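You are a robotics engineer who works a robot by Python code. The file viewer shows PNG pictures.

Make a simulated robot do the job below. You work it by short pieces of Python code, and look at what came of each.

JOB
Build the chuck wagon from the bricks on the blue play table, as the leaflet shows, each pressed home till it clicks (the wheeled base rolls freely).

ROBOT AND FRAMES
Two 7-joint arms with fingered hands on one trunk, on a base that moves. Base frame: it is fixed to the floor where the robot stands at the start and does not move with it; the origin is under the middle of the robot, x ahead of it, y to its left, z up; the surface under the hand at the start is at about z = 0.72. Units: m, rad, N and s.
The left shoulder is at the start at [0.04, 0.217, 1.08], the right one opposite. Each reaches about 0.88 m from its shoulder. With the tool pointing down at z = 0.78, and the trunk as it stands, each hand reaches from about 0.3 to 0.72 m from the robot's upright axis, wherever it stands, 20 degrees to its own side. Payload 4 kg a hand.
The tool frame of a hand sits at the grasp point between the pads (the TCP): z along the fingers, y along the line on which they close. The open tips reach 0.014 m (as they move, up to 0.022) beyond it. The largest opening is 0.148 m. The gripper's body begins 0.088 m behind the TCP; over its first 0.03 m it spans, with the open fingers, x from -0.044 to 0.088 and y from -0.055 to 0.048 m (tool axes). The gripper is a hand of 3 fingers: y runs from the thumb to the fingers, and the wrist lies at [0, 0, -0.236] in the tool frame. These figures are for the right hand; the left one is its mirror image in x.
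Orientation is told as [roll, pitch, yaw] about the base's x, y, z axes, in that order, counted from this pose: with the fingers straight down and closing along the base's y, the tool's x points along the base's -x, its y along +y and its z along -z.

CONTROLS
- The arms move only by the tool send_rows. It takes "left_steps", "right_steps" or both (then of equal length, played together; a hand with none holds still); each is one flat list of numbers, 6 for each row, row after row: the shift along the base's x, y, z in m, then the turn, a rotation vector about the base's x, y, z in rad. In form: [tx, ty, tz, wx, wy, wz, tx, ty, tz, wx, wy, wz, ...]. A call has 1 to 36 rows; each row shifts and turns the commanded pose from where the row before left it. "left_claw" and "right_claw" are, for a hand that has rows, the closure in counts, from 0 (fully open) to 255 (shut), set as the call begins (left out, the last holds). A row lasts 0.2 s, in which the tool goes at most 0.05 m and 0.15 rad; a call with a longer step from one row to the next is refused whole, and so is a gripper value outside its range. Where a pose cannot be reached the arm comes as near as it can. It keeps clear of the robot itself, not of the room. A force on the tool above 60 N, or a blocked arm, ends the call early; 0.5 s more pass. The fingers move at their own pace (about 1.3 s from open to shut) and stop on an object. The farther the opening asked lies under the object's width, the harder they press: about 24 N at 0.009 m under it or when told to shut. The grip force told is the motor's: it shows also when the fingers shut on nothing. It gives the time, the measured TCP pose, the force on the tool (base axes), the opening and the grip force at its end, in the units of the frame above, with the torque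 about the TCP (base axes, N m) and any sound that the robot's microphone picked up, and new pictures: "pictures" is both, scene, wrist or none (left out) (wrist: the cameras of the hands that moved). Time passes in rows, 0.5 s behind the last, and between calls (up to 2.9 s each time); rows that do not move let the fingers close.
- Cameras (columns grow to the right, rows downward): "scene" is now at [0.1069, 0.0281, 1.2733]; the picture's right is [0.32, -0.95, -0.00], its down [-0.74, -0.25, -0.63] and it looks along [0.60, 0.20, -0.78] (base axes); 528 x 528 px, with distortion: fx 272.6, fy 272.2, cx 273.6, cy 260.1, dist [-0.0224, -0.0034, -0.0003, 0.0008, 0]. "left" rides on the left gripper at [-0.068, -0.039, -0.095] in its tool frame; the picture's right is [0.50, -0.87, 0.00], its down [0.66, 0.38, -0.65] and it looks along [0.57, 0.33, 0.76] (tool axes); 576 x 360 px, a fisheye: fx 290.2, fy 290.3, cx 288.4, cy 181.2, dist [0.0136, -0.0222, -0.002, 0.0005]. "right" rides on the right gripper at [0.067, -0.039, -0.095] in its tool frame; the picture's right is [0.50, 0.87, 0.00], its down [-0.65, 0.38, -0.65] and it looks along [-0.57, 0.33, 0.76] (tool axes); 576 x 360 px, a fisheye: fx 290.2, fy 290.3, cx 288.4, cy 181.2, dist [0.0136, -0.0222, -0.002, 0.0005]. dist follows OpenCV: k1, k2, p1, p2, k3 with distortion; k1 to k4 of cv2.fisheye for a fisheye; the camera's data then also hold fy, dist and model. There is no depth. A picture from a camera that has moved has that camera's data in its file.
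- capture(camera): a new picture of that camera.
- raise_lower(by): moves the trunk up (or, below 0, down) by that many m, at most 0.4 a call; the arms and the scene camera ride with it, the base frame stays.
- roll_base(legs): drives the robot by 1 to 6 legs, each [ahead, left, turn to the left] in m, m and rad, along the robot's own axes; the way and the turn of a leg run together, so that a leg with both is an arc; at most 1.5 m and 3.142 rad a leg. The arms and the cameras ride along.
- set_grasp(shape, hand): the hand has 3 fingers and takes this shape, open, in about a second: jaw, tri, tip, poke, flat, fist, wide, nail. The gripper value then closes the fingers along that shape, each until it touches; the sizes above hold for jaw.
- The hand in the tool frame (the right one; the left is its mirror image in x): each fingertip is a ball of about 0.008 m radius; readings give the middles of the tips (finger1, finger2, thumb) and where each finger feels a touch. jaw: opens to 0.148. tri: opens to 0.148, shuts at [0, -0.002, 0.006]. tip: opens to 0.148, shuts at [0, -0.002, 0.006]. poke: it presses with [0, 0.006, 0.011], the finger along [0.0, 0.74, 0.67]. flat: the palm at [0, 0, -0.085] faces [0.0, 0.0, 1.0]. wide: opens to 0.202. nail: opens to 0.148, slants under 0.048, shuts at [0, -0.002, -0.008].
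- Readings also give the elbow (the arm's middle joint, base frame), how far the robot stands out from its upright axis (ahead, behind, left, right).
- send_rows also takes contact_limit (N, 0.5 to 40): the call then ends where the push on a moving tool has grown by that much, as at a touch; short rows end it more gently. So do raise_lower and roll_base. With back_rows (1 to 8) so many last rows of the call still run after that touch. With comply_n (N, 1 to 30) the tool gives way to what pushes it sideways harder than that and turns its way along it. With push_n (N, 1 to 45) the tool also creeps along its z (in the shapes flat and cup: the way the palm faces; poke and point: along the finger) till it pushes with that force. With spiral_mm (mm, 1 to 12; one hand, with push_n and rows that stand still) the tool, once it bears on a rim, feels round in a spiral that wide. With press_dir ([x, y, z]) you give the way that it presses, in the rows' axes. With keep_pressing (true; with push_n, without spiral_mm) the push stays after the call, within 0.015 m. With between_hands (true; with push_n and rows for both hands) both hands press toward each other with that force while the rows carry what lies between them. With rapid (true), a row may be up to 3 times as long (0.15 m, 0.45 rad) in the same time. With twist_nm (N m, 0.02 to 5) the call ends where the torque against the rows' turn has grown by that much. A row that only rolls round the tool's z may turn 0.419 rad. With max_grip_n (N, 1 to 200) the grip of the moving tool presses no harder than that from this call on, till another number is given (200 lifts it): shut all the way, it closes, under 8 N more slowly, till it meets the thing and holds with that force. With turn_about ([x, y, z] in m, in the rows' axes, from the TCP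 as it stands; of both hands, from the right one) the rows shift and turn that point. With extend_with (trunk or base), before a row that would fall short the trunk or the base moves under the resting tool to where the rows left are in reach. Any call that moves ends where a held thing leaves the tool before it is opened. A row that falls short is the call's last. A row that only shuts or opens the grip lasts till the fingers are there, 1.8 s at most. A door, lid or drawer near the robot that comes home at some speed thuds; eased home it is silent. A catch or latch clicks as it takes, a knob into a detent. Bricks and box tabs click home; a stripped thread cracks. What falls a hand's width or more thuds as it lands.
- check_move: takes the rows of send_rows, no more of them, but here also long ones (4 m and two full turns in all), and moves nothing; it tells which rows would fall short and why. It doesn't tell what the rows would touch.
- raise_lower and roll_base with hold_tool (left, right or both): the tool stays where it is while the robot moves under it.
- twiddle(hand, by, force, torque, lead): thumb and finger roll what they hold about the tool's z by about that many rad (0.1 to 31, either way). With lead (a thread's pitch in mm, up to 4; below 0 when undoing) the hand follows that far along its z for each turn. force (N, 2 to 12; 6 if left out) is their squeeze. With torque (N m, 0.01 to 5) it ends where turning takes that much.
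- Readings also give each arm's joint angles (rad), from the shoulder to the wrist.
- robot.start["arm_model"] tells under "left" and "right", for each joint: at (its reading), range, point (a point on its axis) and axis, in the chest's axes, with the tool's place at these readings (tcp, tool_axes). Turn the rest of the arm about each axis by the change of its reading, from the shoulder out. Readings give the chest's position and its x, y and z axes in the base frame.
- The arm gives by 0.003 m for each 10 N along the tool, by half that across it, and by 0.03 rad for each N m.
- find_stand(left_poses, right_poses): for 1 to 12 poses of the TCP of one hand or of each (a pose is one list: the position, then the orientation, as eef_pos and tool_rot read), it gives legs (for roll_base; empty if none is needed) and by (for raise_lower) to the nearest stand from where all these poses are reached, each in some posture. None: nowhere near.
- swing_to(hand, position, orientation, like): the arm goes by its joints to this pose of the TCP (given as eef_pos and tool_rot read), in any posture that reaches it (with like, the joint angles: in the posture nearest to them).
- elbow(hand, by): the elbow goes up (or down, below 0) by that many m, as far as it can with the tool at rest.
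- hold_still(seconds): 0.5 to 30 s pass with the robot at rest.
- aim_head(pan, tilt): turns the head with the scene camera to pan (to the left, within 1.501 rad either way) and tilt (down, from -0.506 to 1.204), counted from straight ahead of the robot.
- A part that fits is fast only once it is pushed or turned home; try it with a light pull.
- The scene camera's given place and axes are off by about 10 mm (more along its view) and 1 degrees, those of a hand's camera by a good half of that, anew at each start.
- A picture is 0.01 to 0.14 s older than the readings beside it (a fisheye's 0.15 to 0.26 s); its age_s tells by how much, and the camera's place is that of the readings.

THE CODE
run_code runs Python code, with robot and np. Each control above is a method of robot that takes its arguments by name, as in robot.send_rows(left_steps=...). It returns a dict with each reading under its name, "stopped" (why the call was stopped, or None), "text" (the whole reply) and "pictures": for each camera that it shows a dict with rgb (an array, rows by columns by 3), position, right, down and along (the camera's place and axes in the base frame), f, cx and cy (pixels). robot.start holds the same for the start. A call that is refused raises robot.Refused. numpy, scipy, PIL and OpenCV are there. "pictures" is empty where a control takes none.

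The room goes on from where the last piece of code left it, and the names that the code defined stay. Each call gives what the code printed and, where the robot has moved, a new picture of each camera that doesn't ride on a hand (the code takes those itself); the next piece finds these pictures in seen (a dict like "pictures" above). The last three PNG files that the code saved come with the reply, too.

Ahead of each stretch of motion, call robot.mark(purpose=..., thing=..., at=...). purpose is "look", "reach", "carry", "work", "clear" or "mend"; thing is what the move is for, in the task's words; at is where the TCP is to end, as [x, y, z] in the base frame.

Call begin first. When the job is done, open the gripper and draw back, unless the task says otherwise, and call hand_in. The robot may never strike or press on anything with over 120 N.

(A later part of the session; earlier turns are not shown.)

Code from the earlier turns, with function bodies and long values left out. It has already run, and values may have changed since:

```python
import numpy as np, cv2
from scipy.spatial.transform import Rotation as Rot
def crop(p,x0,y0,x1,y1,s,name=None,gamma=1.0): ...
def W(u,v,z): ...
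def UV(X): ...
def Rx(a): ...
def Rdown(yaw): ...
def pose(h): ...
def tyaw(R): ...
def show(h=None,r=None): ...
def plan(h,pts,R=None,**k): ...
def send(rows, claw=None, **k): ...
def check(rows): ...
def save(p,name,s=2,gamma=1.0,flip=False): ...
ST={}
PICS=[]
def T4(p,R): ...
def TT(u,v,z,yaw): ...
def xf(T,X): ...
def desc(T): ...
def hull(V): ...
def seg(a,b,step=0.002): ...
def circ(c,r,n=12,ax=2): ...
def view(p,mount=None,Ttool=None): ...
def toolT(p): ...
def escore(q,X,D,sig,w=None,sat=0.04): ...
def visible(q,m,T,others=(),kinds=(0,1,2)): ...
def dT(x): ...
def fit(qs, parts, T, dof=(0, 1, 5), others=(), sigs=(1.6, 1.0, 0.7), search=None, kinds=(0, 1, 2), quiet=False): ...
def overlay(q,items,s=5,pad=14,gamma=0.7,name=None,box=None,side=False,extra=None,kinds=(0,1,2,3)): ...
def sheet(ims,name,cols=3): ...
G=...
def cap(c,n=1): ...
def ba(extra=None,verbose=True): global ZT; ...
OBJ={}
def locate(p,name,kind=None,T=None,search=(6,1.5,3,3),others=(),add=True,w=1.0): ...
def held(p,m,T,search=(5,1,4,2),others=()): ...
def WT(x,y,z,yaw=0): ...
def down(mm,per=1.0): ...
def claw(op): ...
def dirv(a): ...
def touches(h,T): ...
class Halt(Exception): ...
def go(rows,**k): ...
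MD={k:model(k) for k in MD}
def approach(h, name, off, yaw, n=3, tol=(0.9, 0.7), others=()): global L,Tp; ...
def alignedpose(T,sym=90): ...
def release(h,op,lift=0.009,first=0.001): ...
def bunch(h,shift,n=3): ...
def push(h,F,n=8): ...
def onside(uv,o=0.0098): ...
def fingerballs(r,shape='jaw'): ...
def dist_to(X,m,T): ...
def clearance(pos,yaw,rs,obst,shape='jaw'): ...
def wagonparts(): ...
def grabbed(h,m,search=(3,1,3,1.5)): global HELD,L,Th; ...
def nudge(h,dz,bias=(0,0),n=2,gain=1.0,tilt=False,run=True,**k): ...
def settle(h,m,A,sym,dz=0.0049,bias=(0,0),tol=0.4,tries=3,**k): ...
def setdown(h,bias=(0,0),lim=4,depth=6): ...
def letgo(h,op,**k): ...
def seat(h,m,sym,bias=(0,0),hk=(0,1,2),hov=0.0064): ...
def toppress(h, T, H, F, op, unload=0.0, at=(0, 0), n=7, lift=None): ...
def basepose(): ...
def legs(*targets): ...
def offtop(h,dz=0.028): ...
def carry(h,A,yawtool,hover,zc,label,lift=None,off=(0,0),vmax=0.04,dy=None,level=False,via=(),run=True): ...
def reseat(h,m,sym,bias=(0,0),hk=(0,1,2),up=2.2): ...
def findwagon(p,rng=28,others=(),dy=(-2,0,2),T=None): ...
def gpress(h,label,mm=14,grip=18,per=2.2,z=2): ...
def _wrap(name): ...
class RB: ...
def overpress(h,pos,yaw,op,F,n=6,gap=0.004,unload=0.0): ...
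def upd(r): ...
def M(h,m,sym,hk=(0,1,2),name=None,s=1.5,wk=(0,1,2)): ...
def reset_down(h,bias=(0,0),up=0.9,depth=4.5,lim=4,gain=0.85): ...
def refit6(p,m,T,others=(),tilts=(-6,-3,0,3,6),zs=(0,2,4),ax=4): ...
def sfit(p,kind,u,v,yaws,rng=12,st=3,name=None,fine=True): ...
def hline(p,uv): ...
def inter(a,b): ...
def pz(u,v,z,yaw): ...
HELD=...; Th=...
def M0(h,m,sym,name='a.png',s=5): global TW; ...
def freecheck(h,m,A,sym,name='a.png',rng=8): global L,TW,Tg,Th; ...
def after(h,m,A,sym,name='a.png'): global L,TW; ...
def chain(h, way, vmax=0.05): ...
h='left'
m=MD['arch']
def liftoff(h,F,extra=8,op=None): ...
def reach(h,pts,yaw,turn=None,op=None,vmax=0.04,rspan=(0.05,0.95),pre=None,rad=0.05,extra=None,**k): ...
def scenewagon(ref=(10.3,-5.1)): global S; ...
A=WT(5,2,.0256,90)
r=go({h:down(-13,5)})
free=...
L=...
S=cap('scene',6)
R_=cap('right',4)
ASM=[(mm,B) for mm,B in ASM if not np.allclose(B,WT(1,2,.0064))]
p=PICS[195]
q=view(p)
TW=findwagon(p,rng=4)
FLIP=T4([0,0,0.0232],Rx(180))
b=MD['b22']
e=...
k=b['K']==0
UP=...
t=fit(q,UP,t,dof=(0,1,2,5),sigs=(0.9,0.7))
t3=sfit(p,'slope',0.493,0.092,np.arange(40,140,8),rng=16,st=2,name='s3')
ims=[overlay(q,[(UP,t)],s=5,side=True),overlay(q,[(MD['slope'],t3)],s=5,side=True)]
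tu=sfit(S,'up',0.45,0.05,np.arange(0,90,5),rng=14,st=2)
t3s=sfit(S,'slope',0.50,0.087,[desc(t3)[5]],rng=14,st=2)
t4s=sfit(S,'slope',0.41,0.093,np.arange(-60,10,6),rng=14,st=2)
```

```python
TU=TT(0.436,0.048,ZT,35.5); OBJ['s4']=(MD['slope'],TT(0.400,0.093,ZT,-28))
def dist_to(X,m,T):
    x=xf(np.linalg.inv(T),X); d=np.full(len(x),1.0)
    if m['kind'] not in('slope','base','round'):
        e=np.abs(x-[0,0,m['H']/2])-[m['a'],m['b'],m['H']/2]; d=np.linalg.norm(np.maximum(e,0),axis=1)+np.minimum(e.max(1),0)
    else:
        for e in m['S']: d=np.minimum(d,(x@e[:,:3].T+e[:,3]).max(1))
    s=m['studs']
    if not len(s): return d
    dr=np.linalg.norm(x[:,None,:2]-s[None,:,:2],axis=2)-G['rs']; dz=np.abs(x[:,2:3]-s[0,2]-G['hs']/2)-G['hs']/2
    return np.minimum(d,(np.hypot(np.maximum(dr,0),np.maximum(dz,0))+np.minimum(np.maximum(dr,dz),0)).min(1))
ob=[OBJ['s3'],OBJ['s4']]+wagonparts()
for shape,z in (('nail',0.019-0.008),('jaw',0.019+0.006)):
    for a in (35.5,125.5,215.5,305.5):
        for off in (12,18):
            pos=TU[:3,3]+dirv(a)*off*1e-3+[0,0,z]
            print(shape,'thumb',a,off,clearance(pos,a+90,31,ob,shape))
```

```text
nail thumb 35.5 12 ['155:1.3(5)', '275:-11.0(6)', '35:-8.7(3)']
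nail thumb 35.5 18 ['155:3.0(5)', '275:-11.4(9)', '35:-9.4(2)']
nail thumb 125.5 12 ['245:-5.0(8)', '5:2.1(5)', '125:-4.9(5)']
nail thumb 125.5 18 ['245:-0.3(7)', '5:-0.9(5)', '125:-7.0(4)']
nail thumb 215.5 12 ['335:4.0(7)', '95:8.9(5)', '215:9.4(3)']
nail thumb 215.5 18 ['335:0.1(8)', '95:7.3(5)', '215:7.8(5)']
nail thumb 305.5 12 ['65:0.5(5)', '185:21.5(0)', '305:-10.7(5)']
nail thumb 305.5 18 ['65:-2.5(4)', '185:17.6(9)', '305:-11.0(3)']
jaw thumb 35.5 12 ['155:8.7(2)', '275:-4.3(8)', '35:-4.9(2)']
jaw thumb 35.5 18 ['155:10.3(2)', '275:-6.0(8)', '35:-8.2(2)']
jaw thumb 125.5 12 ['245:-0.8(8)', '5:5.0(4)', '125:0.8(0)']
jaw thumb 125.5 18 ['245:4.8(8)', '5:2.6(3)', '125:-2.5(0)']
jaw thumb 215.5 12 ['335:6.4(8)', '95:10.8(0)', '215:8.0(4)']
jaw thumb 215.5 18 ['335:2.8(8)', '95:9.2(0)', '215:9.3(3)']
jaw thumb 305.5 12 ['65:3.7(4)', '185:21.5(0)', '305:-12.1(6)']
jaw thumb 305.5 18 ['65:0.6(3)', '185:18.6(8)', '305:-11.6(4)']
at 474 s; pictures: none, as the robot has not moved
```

```python
h='right'; m=UP; Tp=TU; OBJ['up']=(UP,TU)
tgt=xf(TU,[-0.0165,0,0.0247])
robot.mark(purpose='mend',thing='red 2x2 brick',at=tgt.tolist())
r=upd(robot.set_grasp(shape='jaw',hand='right'))
reach(h,[W(0.43,-0.2,0.865),tgt+[0,0,0.115],tgt+[0,0,0.05]],65.5,op=0.047,vmax=0.045,max_grip_n=200)
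L=cap(h,2); Tp=locate(L,'up',search=(5,1,3,1.5),add=False); overlay(view(L),[(m,Tp)],s=None,name='a.png',side=True); save(L,'b.png',2,flip=True,gamma=0.7)
TW=findwagon(L,rng=6)
for k in ('s3','s4'):
    try: t=sfit(L,'slope',desc(OBJ[k][1])[0]*1e-3,desc(OBJ[k][1])[1]*1e-3,desc(OBJ[k][1])[5]+np.arange(-18,19,6),rng=8,st=2,name=k)
    except Exception as e: print(k,e)
```

```text
turn -25 rows 15
{'right': 'every row is in reach'}
right uvz [0.4214 0.0391 0.7963] rpy [ 0.17  0.06 65.33] F [-0.2, -0.2, 0.4] T [0.01, 0.0, -0.01] open 0.047 grip 0.0 j [1.461, 0.124, -1.595, 2.03, -2.314, 1.929, 1.721]
    tips [[0.0273, 0.0163, 0.007], [-0.026, 0.0159, 0.0058], [-0.0004, -0.0318, 0.006]] {}
t 478.1 stopped None
199 up [435.12  53.13 716.65   0.     0.    35.22] 
fit base [441.68 -60.37 751.39   0.     0.   -88.03] n 285 score 0.700
s3 199 right [492.28  84.9  719.7    0.     0.    64.52] score 1.05
s4 199 right [398.75  95.93 719.7    0.     0.   -24.59] score 0.81
at 478 s; pictures: scene, a.png, b.png
```

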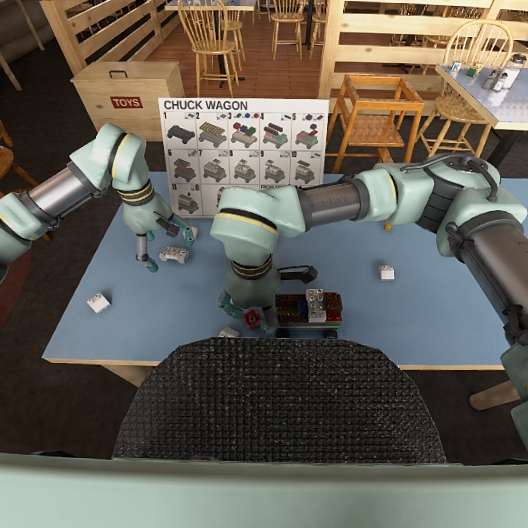

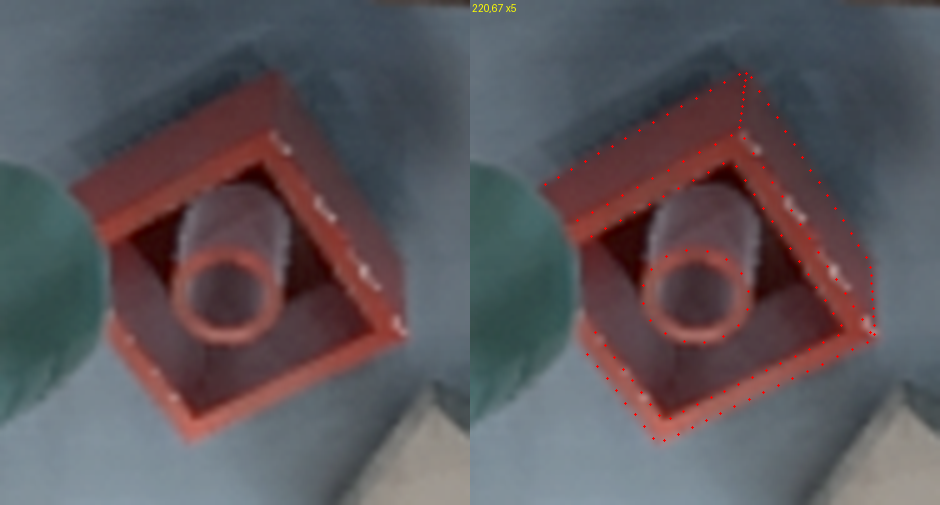

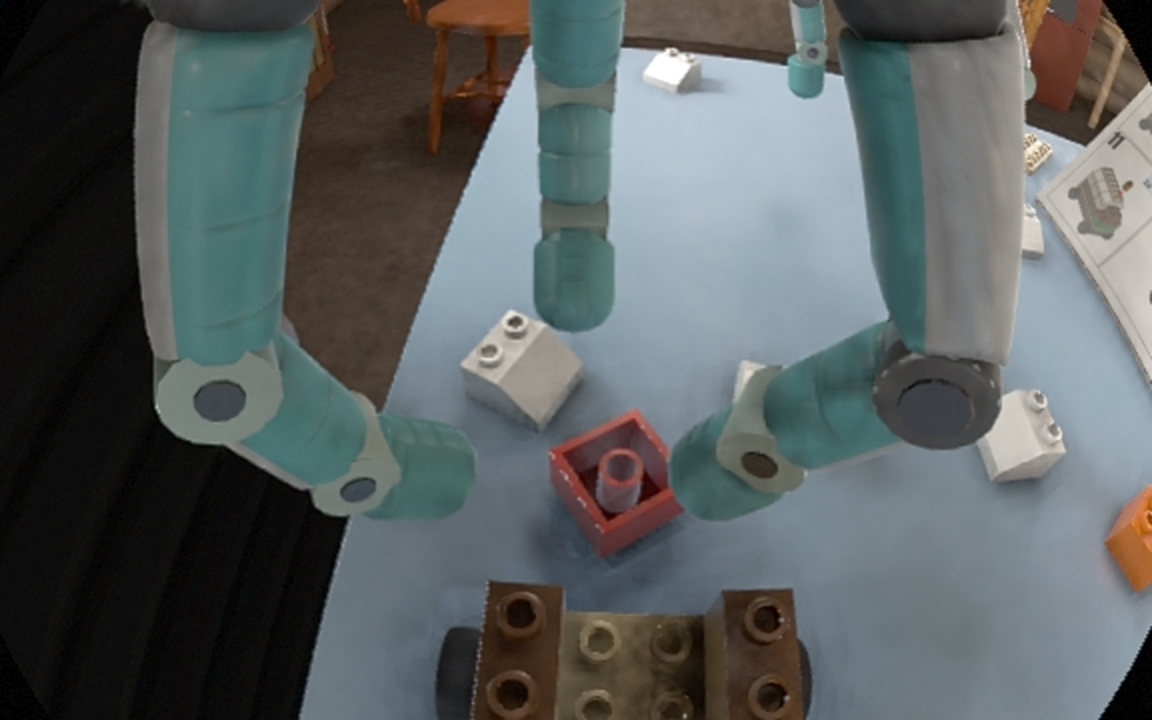

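```python
OBJ['s4']=(MD['slope'],TT(0.3988,0.0955,ZT,-24.6))
pos=xf(Tp,[-0.017,0,0.0252]); print(clearance(pos,65.3,31.5,[OBJ['s3'],OBJ['s4']]+wagonparts()))
approach(h,'up',(-17,0,25.2),65.3,n=5,tol=(1.6,2.0))
r=go({h:np.zeros((1,6))},claw={h:claw(0.022)},max_grip_n=6); show(h,r)
grabbed(h,m,search=(4,1,4,2)); overlay(view(L),[(m,Th)],s=None,name='a.png',side=True,pad=30)
```

```text
['95:6.1(0)', '215:9.1(3)', '335:4.4(8)']
fit b22 [435.07  52.1  717.39   0.     0.    35.12] n 172 score 0.938
  err [ 0.81  0.35 -3.02]
fit b22 [435.05  51.55 720.44   0.     0.    35.06] n 173 score 0.900
  err [ 0.59  0.39 -2.  ]
right uvz [0.4214 0.0417 0.7441] rpy [ 0.17  0.06 65.33] F [-0.9, -0.8, 0.0] T [-0.03, -0.01, 0.01] open 0.047 grip 0.1 j [1.368, 0.113, -1.676, 1.986, -2.402, 1.861, 1.735]
    tips [[0.0273, 0.0163, 0.007], [-0.026, 0.0159, 0.0058], [-0.0004, -0.0318, 0.006]] {}
t 480.3 stopped None
right uvz [0.4215 0.0417 0.7442] rpy [ 0.17  0.06 65.33] F [0.5, -0.1, 0.1] T [-0.03, 0.01, 0.02] open 0.0302 grip 6.5 j [1.37, 0.113, -1.676, 1.986, -2.4, 1.861, 1.735]
    tips [[0.0146, 0.0079, 0.0024], [-0.0208, 0.0142, 0.0052], [0.0, -0.0218, 0.0061]] {'right_touch': [None, [-0.0185, 0.0088, 0.0066], [-0.0033, -0.0174, 0.0054]]}
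t 481.6 stopped None
fit b22 [430.21  51.65 720.09  -0.32   2.08  36.82] n 159 score 0.913
held [-12.0276  -4.1526  23.6838]
   tip [-29.9  -2.3  20.2] touch None
   tip [-1.7 20.2 18.6] touch [-1.1 14.3 17.2]
   tip [ -2.7 -21.4  17.3] touch [ -2.  -16.   18.1]
at 482 s; pictures: scene, a.png
```

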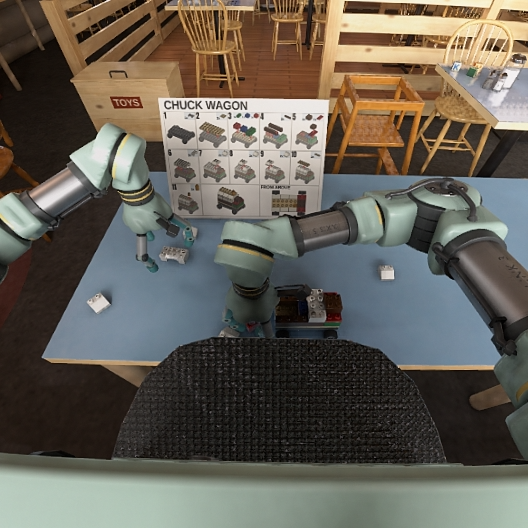

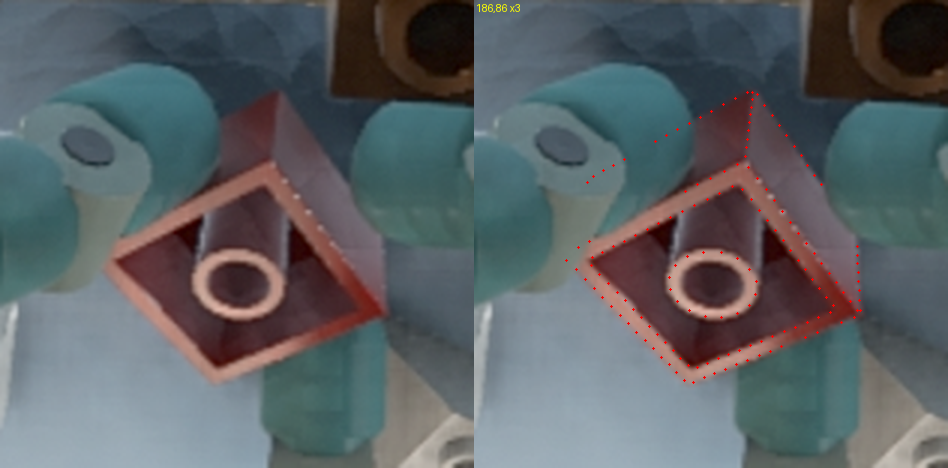

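```python
def Rtilt(yaw,th,phi): return Rot.from_rotvec(-dirv(phi+90)*np.radians(th)).as_matrix()@Rdown(yaw)
def traj(fp,fR,vmax=0.04,wmax=0.135):
    s=np.linspace(0,1,400); P=np.array([fp(x) for x in s]); Rs=[fR(x) for x in s]
    dp=np.linalg.norm(np.diff(P,axis=0),axis=1); da=np.array([Rot.from_matrix(b@a.T).magnitude() for a,b in zip(Rs,Rs[1:])])
    c=np.r_[0,np.cumsum(np.maximum(dp/vmax,da/wmax))]; n=int(np.ceil(c[-1]+1.6))
    w=np.minimum(1,np.minimum(np.arange(1,n+1),np.arange(n,0,-1))/2.5); f=np.interp(np.r_[0,np.cumsum(w)/w.sum()]*c[-1],c,s)
    P=[fp(x) for x in f]; Rs=[fR(x) for x in f]
    return np.array([np.r_[P[i+1]-P[i],Rot.from_matrix(Rs[i+1]@Rs[i].T).as_rotvec()] for i in range(n)])
def sm(x,a,b): t=np.clip((x-a)/(b-a),0,1); return t*t*(3-2*t)
def lowest(T):
    V=np.array([[x,y,z] for x in(-.0158,.0158) for y in(-.0158,.0158) for z in(.004,.0232)]+[[x,y,0] for x in(-.0127,.0127) for y in(-.0127,.0127)]); return xf(T,V)[:,2].min()
p0,R0_=pose(h); y0=tyaw(R0_); PHI=-30; Rf=Rtilt(180,75,PHI)
e=W(0.60,-0.43,0.76); e[2]+=ZT+0.015-lowest(T4(e,Rf)@HELD); print(UV(e),desc(T4(e,Rf)@HELD))
def fp(x):
    p=p0+(e-p0)*sm(x,0.10,0.95); p[2]=p0[2]+(0.86-p0[2])*sm(x,0,0.25)+(e[2]-0.86)*sm(x,0.62,1); return p
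def fR(x):
    y=y0+(180-y0)*sm(x,0.12,0.68); return Rtilt(y,75*sm(x,0.5,1.0),y+150)
rows=traj(fp,fR); print(len(rows),np.linalg.norm(rows[:,:3],axis=1).max(),np.linalg.norm(rows[:,3:],axis=1).max())
print(UV(p0+np.cumsum(rows[:,:3],0)).round(3)[::2]); check({h:rows})
```

```text
[ 0.6    -0.43    0.7677] [ 615.8  -441.92  749.54    5.59   76.95  156.24]
27 0.03933674147046258 0.13335979092349715
[[ 0.422  0.042  0.76 ]
 [ 0.425  0.033  0.83 ]
 [ 0.438 -0.001  0.86 ]
 [ 0.45  -0.035  0.86 ]
 [ 0.464 -0.07   0.86 ]
 [ 0.478 -0.108  0.86 ]
 [ 0.494 -0.149  0.86 ]
 [ 0.511 -0.196  0.86 ]
 [ 0.532 -0.251  0.86 ]
 [ 0.554 -0.31   0.856]
 [ 0.573 -0.358  0.838]
 [ 0.587 -0.395  0.814]
 [ 0.598 -0.423  0.786]
 [ 0.6   -0.43   0.768]]
{'right': 'right hand would fall short: row 22, 23, 24, 25, 26, 27 (row 22: joint 5 at its end (1 is at the shoulder); short by 0.004 m and 0.017 rad; another posture of the arm reaches the last pose; with extend_with the robot looks for a place from which the rows are in reach)'}
at 482 s; pictures: scene
```

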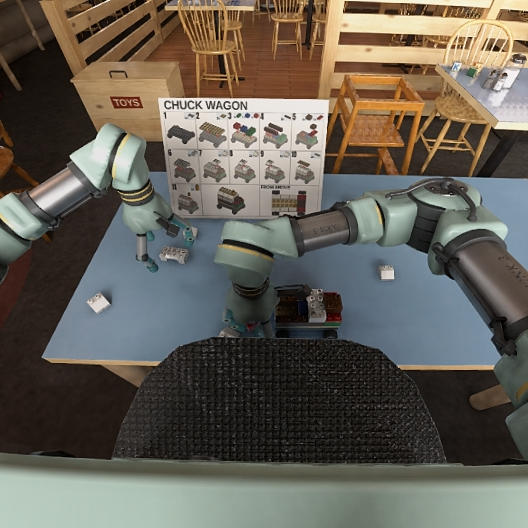

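```python
def fliptraj(u,v,yaw,th=75,hov=0.015):
    Rf=Rtilt(yaw,th,yaw+150); e=W(u,v,0.76); e[2]+=ZT+hov-lowest(T4(e,Rf)@HELD)
    def fp(x):
        p=p0+(e-p0)*sm(x,0.10,0.95); p[2]=p0[2]+(0.86-p0[2])*sm(x,0,0.25)+(e[2]-0.86)*sm(x,0.62,1); return p
    def fR(x):
        y=y0+(yaw-y0)*sm(x,0.12,0.72); return Rtilt(y,th*sm(x,0.5,1.0),y+150)
    return traj(fp,fR)
for u,v,yaw in ((0.66,-0.42,195),(0.66,-0.40,210),(0.64,-0.38,225),(0.64,-0.38,240),(0.48,-0.30,-60),(0.48,-0.30,-45),(0.47,-0.28,-30),(0.72,-0.45,180),(0.72,-0.42,200)):
    rows=fliptraj(u,v,yaw); print(u,v,yaw,len(rows),end=' '); check({h:rows})
```

```text
0.66 -0.42 195 29 {'right': 'right hand would fall short: row 25, 26, 27, 28, 29 (row 25: joint 5 at its end (1 is at the shoulder); short by 0.021 m and 0.122 rad; another posture of the arm reaches the last pose; with extend_with the robot looks for a place from which the rows are in reach)'}
0.66 -0.4 210 30 {'right': 'right hand would fall short: row 26, 27, 28, 29, 30 (row 26: joint 5 at its end (1 is at the shoulder); short by 0.008 m and 0.052 rad; another posture of the arm reaches the last pose; with extend_with the robot looks for a place from which the rows are in reach)'}
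0.64 -0.38 225 32 {'right': 'every row is in reach'}
0.64 -0.38 240 34 {'right': 'every row is in reach'}
0.48 -0.3 -60 28 {'right': 'every row is in reach'}
0.48 -0.3 -45 26 {'right': 'every row is in reach'}
0.47 -0.28 -30 24 {'right': 'every row is in reach'}
0.72 -0.45 180 27 {'right': 'right hand would fall short: row 24, 25, 26, 27 (row 24: joint 3, 5 at its end (1 is at the shoulder); short by 0.022 m and 0.14 rad; another posture of the arm reaches the last pose; with extend_with the robot looks for a place from which the rows are in reach)'}
0.72 -0.42 200 29 {'right': 'right hand would fall short: row 25, 26, 27, 28, 29 (row 25: joint 5 at its end (1 is at the shoulder); short by 0.006 m and 0.035 rad; another posture of the arm reaches the last pose; with extend_with the robot looks for a place from which the rows are in reach)'}
at 482 s; pictures: scene
```

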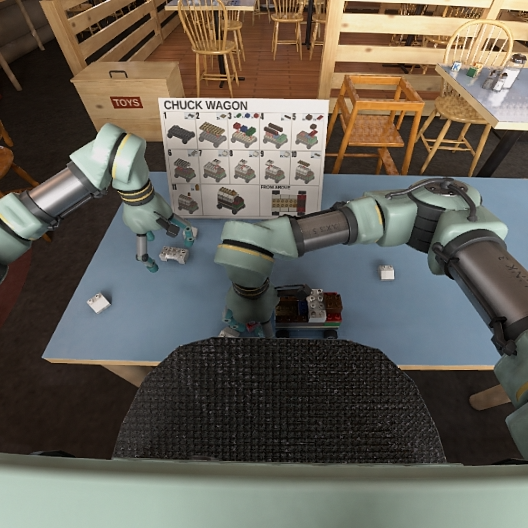

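```python
rows=fliptraj(0.465,-0.285,-28)
if check({h:rows}):
    robot.mark(purpose='mend',thing='red 2x2 brick',at=W(0.465,-0.285,0.753).tolist())
    r=go({h:rows}); show(h,r); print(UV(np.array(ST['right_elbow'])))
    L=cap(h,2); Th=held(L,m,toolT(L)@HELD,search=(2,1,2,2)); HELD=np.linalg.inv(toolT(L))@Th; touches(h,HELD); print('lowest over table',(lowest(Th)-ZT)*1000)
    save(L,'b.png',2,flip=True,gamma=0.7); S=cap('scene',2); crop(S,330,200,528,360,5).save('a.png')
```

```text
{'right': 'every row is in reach'}
right uvz [ 0.4652 -0.2826  0.7669] rpy [61.76 56.78  8.03] F [-0.4, 0.2, 0.1] T [-0.05, 0.01, -0.02] open 0.0308 grip 5.7 j [0.88, 0.909, -1.157, 1.11, -1.552, 2.332, 1.333]
    tips [[0.0131, 0.0068, 0.0028], [-0.0219, 0.0127, 0.0062], [-0.0001, -0.0237, 0.0058]] {'right_touch': [None, [-0.0194, 0.0078, 0.0062], [-0.0034, -0.0191, 0.0062]]}
t 487.7 stopped None
[ 0.3199 -0.4927  0.9269]
fit b22 [ 456.05 -264.69  747.83   -8.27   75.65  -65.15] n 164 score 0.873
   tip [-29.4  -4.1  21.4] touch None
   tip [-2.7 19.4 18.9] touch [-2.2 14.  18.8]
   tip [ -2.  -23.   18.4] touch [ -1.6 -17.3  18.2]
lowest over table 13.244530493677797
at 488 s; pictures: scene, b.png, a.png
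```

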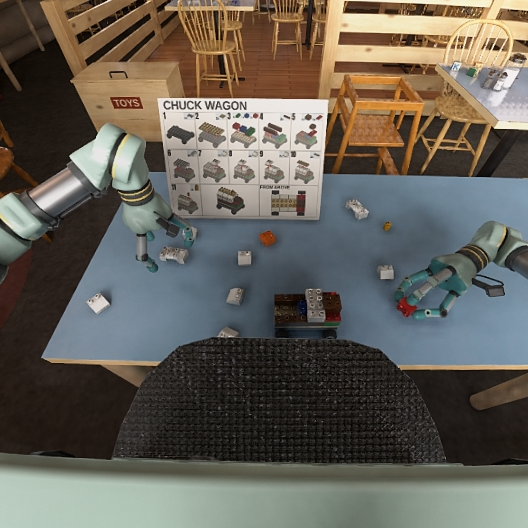

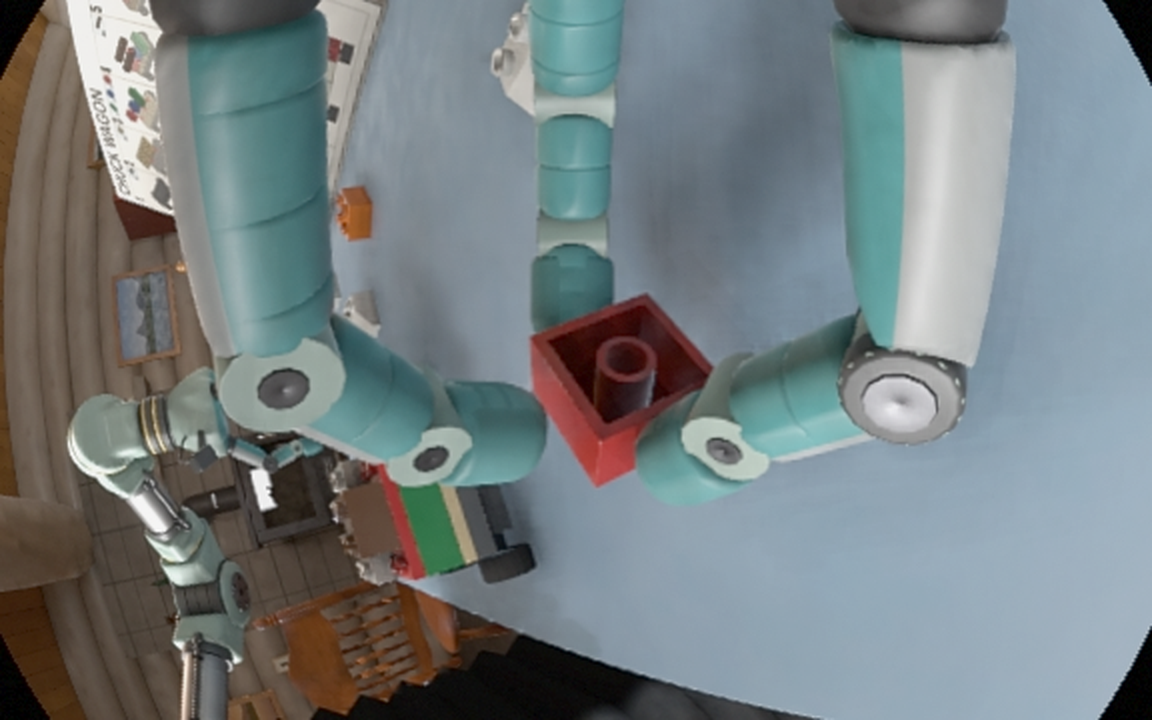

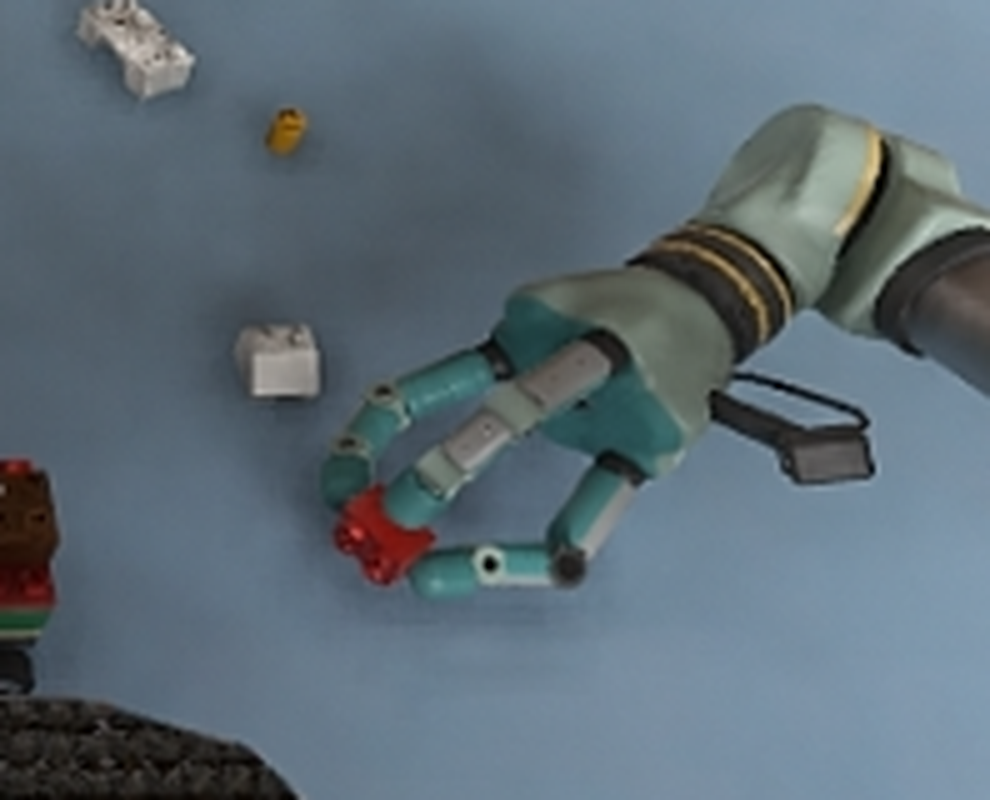

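```python
r=send({h:np.r_[down(7,3.5),down(9,1.5)]},contact_limit=2.5); show(h,r)
L=cap(h,2); Th=held(L,m,toolT(L)@HELD,search=(2,1,2,2)); print('lowest over table',(lowest(Th)-ZT)*1000, 'up.z',Th[2,2])
letgo(h,0.046)
L=cap(h,2); save(L,'b.png',2,flip=True,gamma=0.7); S=cap('scene',2); crop(S,360,250,470,340,8).save('a.png')
```

```text
STOPPED stopped in row 8 (right hand): the force on the tool changed by as much as was asked; the commanded pose now lies on the row's line, as far along as the tool got
right uvz [ 0.4664 -0.2833  0.7525] rpy [61.65 56.78  7.97] F [-0.7, -0.7, -0.2] T [0.03, 0.0, 0.01] open 0.0309 grip 6.0 j [0.874, 0.885, -1.178, 1.061, -1.566, 2.339, 1.286]
    tips [[0.0131, 0.0068, 0.0028], [-0.0213, 0.0134, 0.0057], [-0.0001, -0.0237, 0.0058]] {'right_touch': [None, [-0.0186, 0.0081, 0.0057], [-0.0025, -0.0183, 0.0056]]}
t 490.3 stopped stopped in row 8 (right hand): the force on the tool changed by as much as was asked; the commanded pose now lies on the row's line, as far along as the tool got
fit b22 [ 456.91 -265.44  733.47   -5.07   76.97  -62.17] n 151 score 0.801
lowest over table -1.0349290480116125 up.z 0.22456235842803285
right uvz [ 0.4663 -0.2834  0.7524] rpy [61.65 56.78  8.03] F [0.1, 0.5, 0.6] T [0.0, -0.02, 0.0] open 0.0449 grip 0.1 j [0.874, 0.885, -1.178, 1.063, -1.566, 2.339, 1.288]
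    tips [[0.0253, 0.0154, 0.0059], [-0.0271, 0.0145, 0.0063], [-0.0005, -0.0323, 0.006]] {}
t 491.6 stopped None
at 492 s; pictures: scene, b.png, a.png
```

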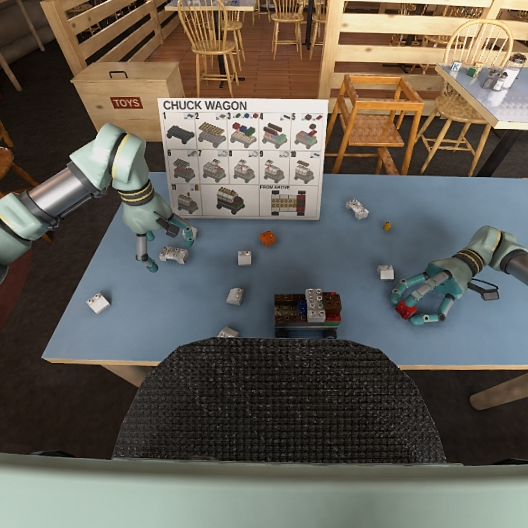

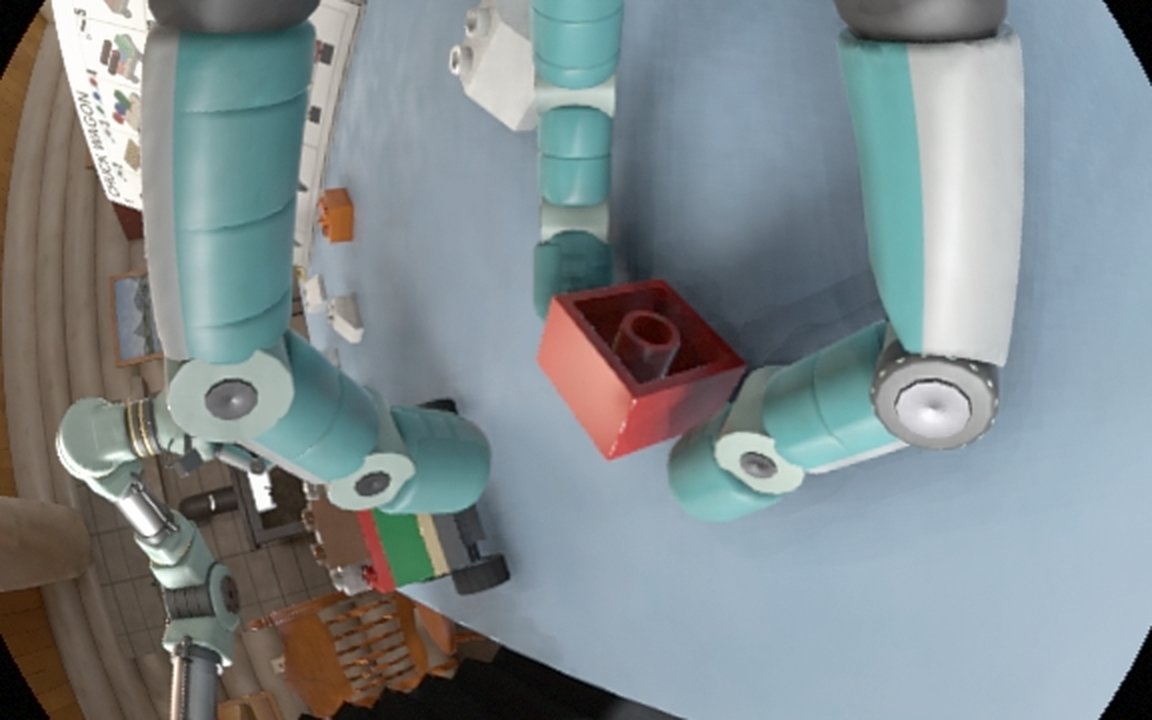

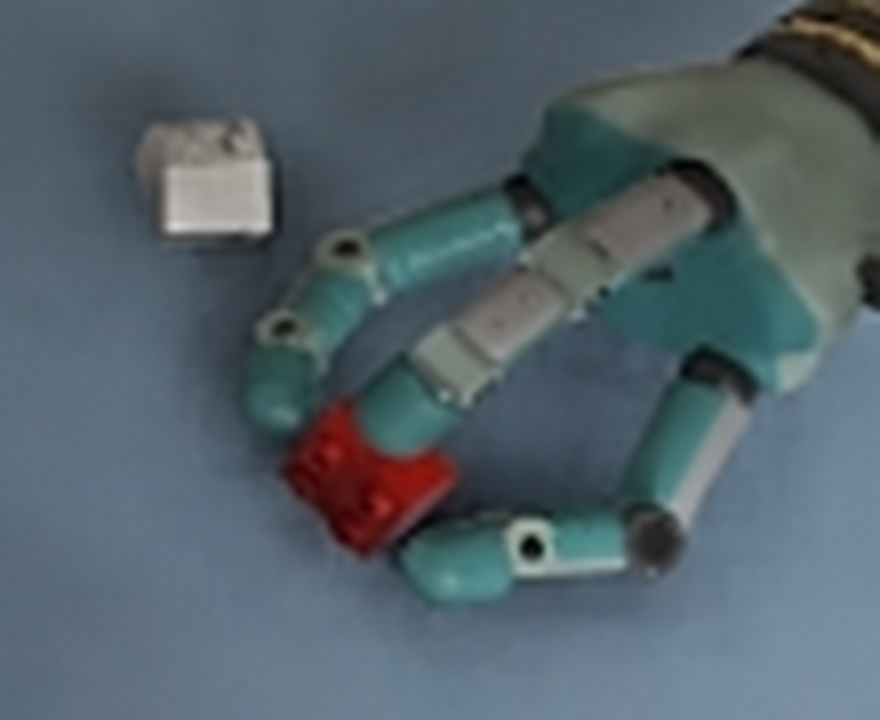

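```python
def sidepose(u,v,phi):   # UP model: -z (studs) toward phi, -x up; u,v: middle of the stud tops' plane
    R=np.array([[0,0,-1.],np.cross(-dirv(phi),[0,0,-1.]),-dirv(phi)]).T; return T4(W(u,v,ZT+0.0158),R)
q=view(L); t=fit(q,m,sidepose(0.458,-0.267,122),dof=(0,1,2,3),sigs=(2.2,1.5,1.0,0.7)); print(np.linalg.det(t[:3,:3]))
TS=t; d=UV(-t[:3,2]); phi=np.degrees(np.arctan2(d[1],d[0])); print(UV(t[:3,3]),phi)
overlay(q,[(m,t)],s=None,name='a.png',side=True,pad=20)
yaw=phi-150; fwd=dirv(phi)
e=TS[:3,3]+fwd*(0.005+0.006-0.036); e[2]=ZT+0.033
p0,R0_=pose(h); rv=Rot.from_matrix(Rdown(yaw)@R0_.T).as_rotvec()
def fp(x): return p0+(e-p0)*x+[0,0,0.012*np.sin(np.pi*x)]
def fR(x): return Rot.from_rotvec(rv*x).as_matrix()@R0_
for x in np.linspace(0,1,9):
    o=[]
    for a in (30,150,270):
        B=fingerballs(36); X=np.array([fp(x)+fR(x)@(Rdown(0).T@(1e-3*(b[0][0]*dirv(a)-[0,0,b[0][1]]))) for b in B]); Rr=np.array([b[1] for b in B])
        o.append((round((dist_to(X,m,TS)*1e3-Rr).min(),1),round(((X[:,2]-ZT)*1e3-Rr).min(),1)))
    print(round(x,2),o)
rows=traj(fp,fR); tip=np.array([np.r_[-fwd*a*1e-3+[0,0,b*1e-3],0,0,0] for a,b in ((5,0),(5,4),(6,3),(7,1.5),(7,0),(5,0))])
check({h:np.r_[rows,tip]})
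```

```text
code201:3: UserWarning: Gimbal lock detected. Setting third angle to zero since it is not possible to uniquely determine all angles.
  q=view(L); t=fit(q,m,sidepose(0.458,-0.267,122),dof=(0,1,2,3),sigs=(2.2,1.5,1.0,0.7)); print(np.linalg.det(t[:3,:3]))
fit b22 [ 460.5  -271.53  734.47   57.36   90.      0.  ] n 181 score 0.790
1.0
[ 0.4605 -0.2715  0.7345] 122.64369901174912
0.0 [(np.float64(5.9), np.float64(1.0)), (np.float64(27.4), np.float64(57.9)), (np.float64(8.9), np.float64(1.1))]
0.12 [(np.float64(6.1), np.float64(9.1)), (np.float64(29.5), np.float64(59.6)), (np.float64(8.7), np.float64(9.2))]
0.25 [(np.float64(6.2), np.float64(14.7)), (np.float64(30.3), np.float64(59.8)), (np.float64(8.5), np.float64(14.7))]
0.38 [(np.float64(6.6), np.float64(18.7)), (np.float64(29.3), np.float64(58.1)), (np.float64(8.5), np.float64(18.7))]
0.5 [(np.float64(8.0), np.float64(21.2)), (np.float64(26.1), np.float64(54.0)), (np.float64(9.4), np.float64(21.1))]
0.62 [(np.float64(10.1), np.float64(21.8)), (np.float64(20.7), np.float64(47.4)), (np.float64(11.0), np.float64(21.8))]
0.75 [(np.float64(12.5), np.float64(21.1)), (np.float64(13.8), np.float64(38.5)), (np.float64(13.0), np.float64(21.0))]
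0.88 [(np.float64(14.9), np.float64(19.5)), (np.float64(6.7), np.float64(28.3)), (np.float64(15.1), np.float64(19.5))]
1.0 [(np.float64(17.1), np.float64(17.7)), (np.float64(3.0), np.float64(17.7)), (np.float64(17.1), np.float64(17.7))]
{'right': 'every row is in reach'}
at 492 s; pictures: scene, a.png
```

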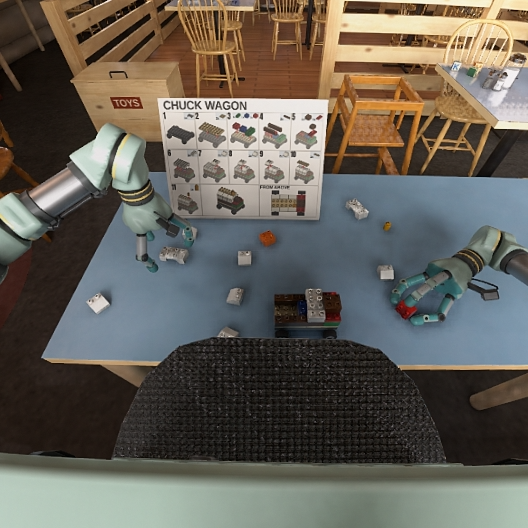

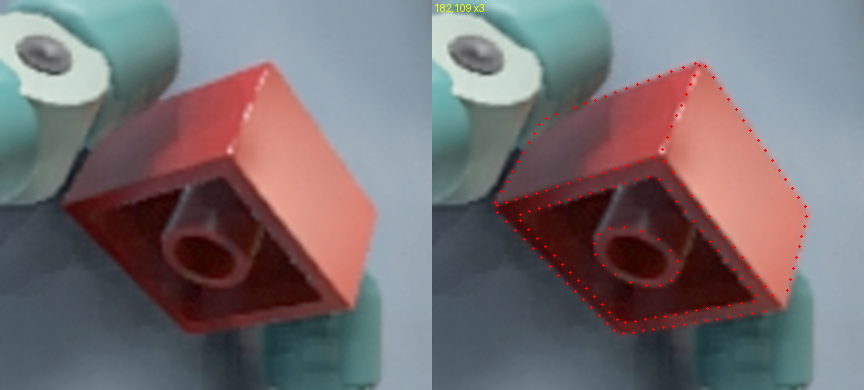

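```python
r=go({h:np.r_[rows,tip]},claw={h:claw(0.056)},max_grip_n=200); show(h,r)
L=cap(h,2); save(L,'b.png',2,flip=True,gamma=0.7)
```

```text
right uvz [ 0.4917 -0.3223  0.7624] rpy [  0.52   0.   -27.55] F [0.1, -0.5, 0.2] T [-0.01, 0.01, 0.0] open 0.0552 grip 0.1 j [1.1, 1.089, -1.213, 2.072, -2.433, 1.96, 2.36]
    tips [[0.031, 0.0186, 0.0063], [-0.0305, 0.0184, 0.0058], [-0.0005, -0.0364, 0.0055]] {}
t 495.9 stopped None
at 496 s; pictures: scene, b.png
```

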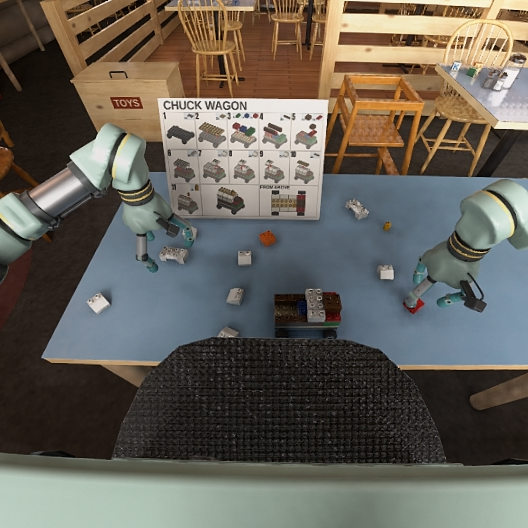

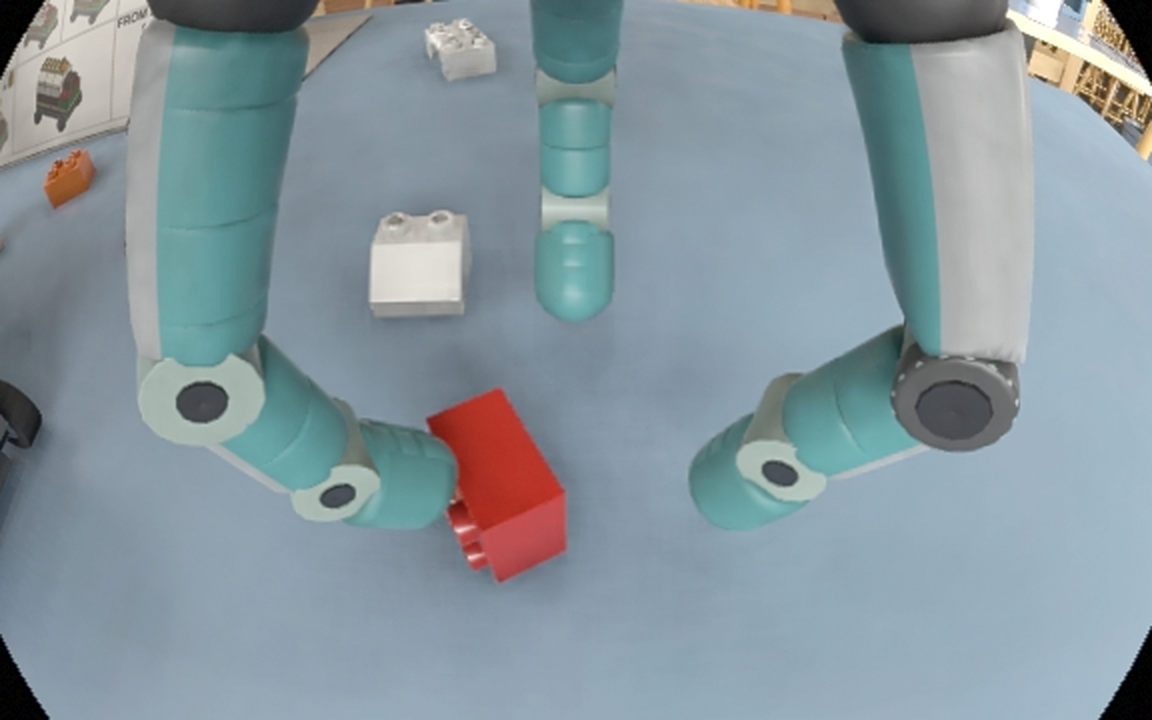

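```python
import warnings; warnings.filterwarnings('ignore')
q=view(L); best=None
for s in np.arange(10,36,3):
    for y in (-4,0,4):
        for a in (-10,-5,0,5,10):
            t=TS@dT([0,y,s,a,0,0]); ok=visible(q,m,t); sc_=escore(q,xf(t,m['X'][ok]),m['D'][ok]@t[:3,:3].T,1.8)/ok.sum()
            if best is None or sc_>best[0]: best=(sc_,t)
TS=fit(q,m,best[1],dof=(1,2,3),sigs=(1.6,1.0,0.7)); d=UV(-TS[:3,2]); phi=np.degrees(np.arctan2(d[1],d[0])); fwd=dirv(phi); print(UV(TS[:3,3]),phi)
overlay(q,[(m,TS)],s=None,name='a.png',side=True,pad=20)
e=TS[:3,3]+fwd*(0.0123-0.0136); e[2]=ZT+0.025; p0,R0_=pose(h); print(UV(e-p0))
```

```text
fit b22 [ 474.83 -292.56  734.47   58.23   90.      0.  ] n 94 score 0.834
[ 0.4748 -0.2926  0.7345] 121.76543658613468
[-0.0162  0.0286 -0.0177]
at 496 s; pictures: a.png
```

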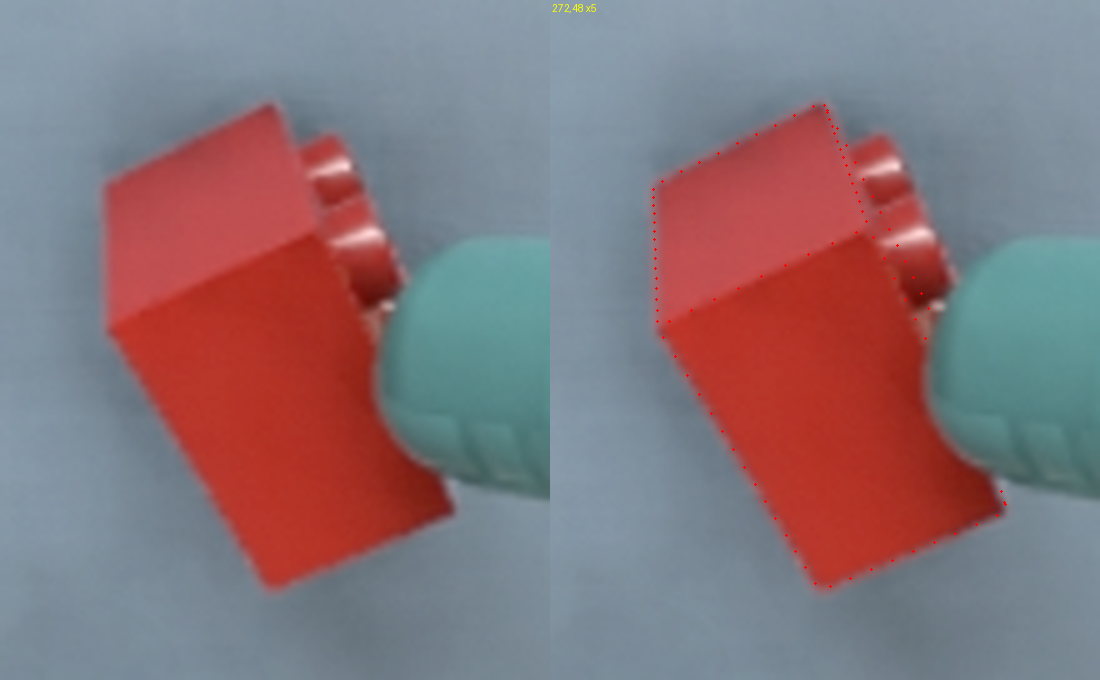

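```python
e=e+fwd*0.0015
rows=plan(h,[np.r_[e[:2],p0[2]],e],Rdown(phi-150),vmax=0.015,rad=0.012)
r=go({h:rows}); r=go({h:np.zeros((1,6))},claw={h:claw(0.022)},max_grip_n=6); show(h,r)
L=cap(h,2); q=view(L); t=fit(q,m,TS,dof=(0,1,2,3),sigs=(2.5,1.6,1.0)); Th=fit(q,m,t,dof=range(6),sigs=(0.9,0.7)); HELD=np.linalg.inv(toolT(L))@Th; touches(h,HELD)
overlay(q,[(m,Th)],s=None,name='a.png',side=True,pad=30)
```

```text
right uvz [ 0.4736 -0.2943  0.7435] rpy [ -0.06  -0.29 -28.12] F [0.1, -0.5, 0.0] T [0.01, 0.01, 0.01] open 0.0289 grip 6.0 j [1.049, 1.04, -1.229, 2.145, -2.501, 1.969, 2.48]
    tips [[0.0118, 0.0077, 0.0024], [-0.0187, 0.0155, 0.0053], [0.0006, -0.0238, 0.0061]] {'right_touch': [None, [-0.0173, 0.0099, 0.0059], [-0.0015, -0.0177, 0.0055]]}
t 499.5 stopped None
fit b22 [ 473.54 -289.5   734.91   53.35   90.      0.  ] n 82 score 0.740
fit b22 [ 473.62 -289.43  734.91  153.92   89.39  100.79] n 89 score 0.696
   tip [ -5.8  -0.6 -10.6] touch None
   tip [-3.1 19.3 13.7] touch [-2.6 13.7 14.9]
   tip [ -2.5 -24.4  12.9] touch [ -3.1 -18.   12.2]
at 500 s; pictures: scene, a.png
```

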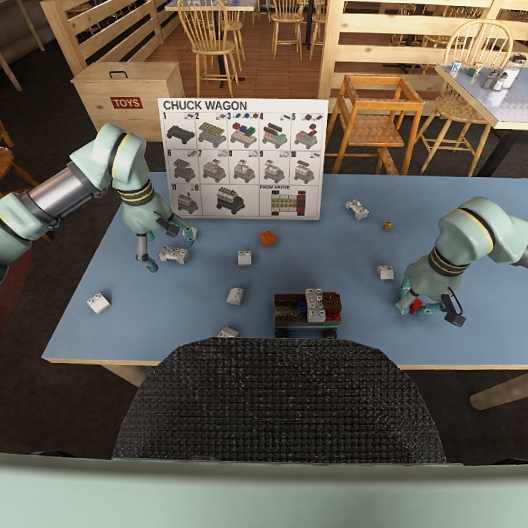

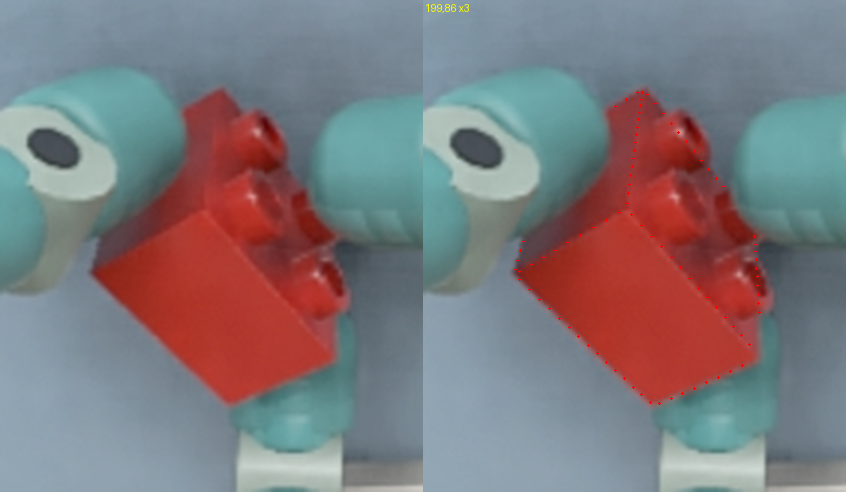

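```python
Tt=toolT(L); p0,R0_=Tt[:3,3].copy(),Tt[:3,:3].copy(); d=UV(-Th[:3,2]); phi=np.degrees(np.arctan2(d[1],d[0])); ax=-dirv(phi+90); piv=xf(Th,[-0.003,0,0.0136])
def fR(x): return Rot.from_rotvec(ax*np.radians(61*x)).as_matrix()@R0_
def fp0(x): return piv+Rot.from_rotvec(ax*np.radians(61*x)).as_matrix()@(p0-piv)
def fp(x):
    p=fp0(x); want=lowest(Th)+0.008*sm(x,0,0.2)-0.004*sm(x,0.6,1); return p+[0,0,want-lowest(T4(p,fR(x))@HELD)]
rows=traj(fp,fR)
if check({h:rows}):
    r=go({h:rows}); r=send({h:down(7,1.4)},contact_limit=2.5); show(h,r)
    letgo(h,0.05)
    L=cap(h,2); save(L,'b.png',2,flip=True,gamma=0.7)
```

```text
{'right': 'every row is in reach'}
STOPPED stopped in row 5 (right hand): the force on the tool changed by as much as was asked; the commanded pose now lies on the row's line, as far along as the tool got
right uvz [ 0.4809 -0.3021  0.7498] rpy [36.67 52.31 -9.39] F [-0.7, 0.1, -0.3] T [-0.01, -0.01, 0.0] open 0.0293 grip 5.7 j [0.991, 0.909, -1.23, 1.133, -1.709, 2.265, 1.433]
    tips [[0.0123, 0.0072, 0.0026], [-0.0207, 0.013, 0.0055], [-0.0001, -0.0244, 0.0058]] {'right_touch': [None, [-0.0183, 0.0085, 0.007], [-0.0028, -0.0195, 0.0061]]}
t 503.6 stopped stopped in row 5 (right hand): the force on the tool changed by as much as was asked; the commanded pose now lies on the row's line, as far along as the tool got
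right uvz [ 0.4798 -0.3007  0.7489] rpy [36.67 52.37 -9.62] F [-0.4, -0.1, -0.5] T [0.01, 0.03, -0.02] open 0.0481 grip 0.0 j [0.99, 0.913, -1.227, 1.14, -1.707, 2.264, 1.44]
    tips [[0.0267, 0.0158, 0.0057], [-0.0283, 0.0162, 0.006], [0.0, -0.0328, 0.0061]] {}
t 504.8 stopped None
at 505 s; pictures: scene, b.png
```

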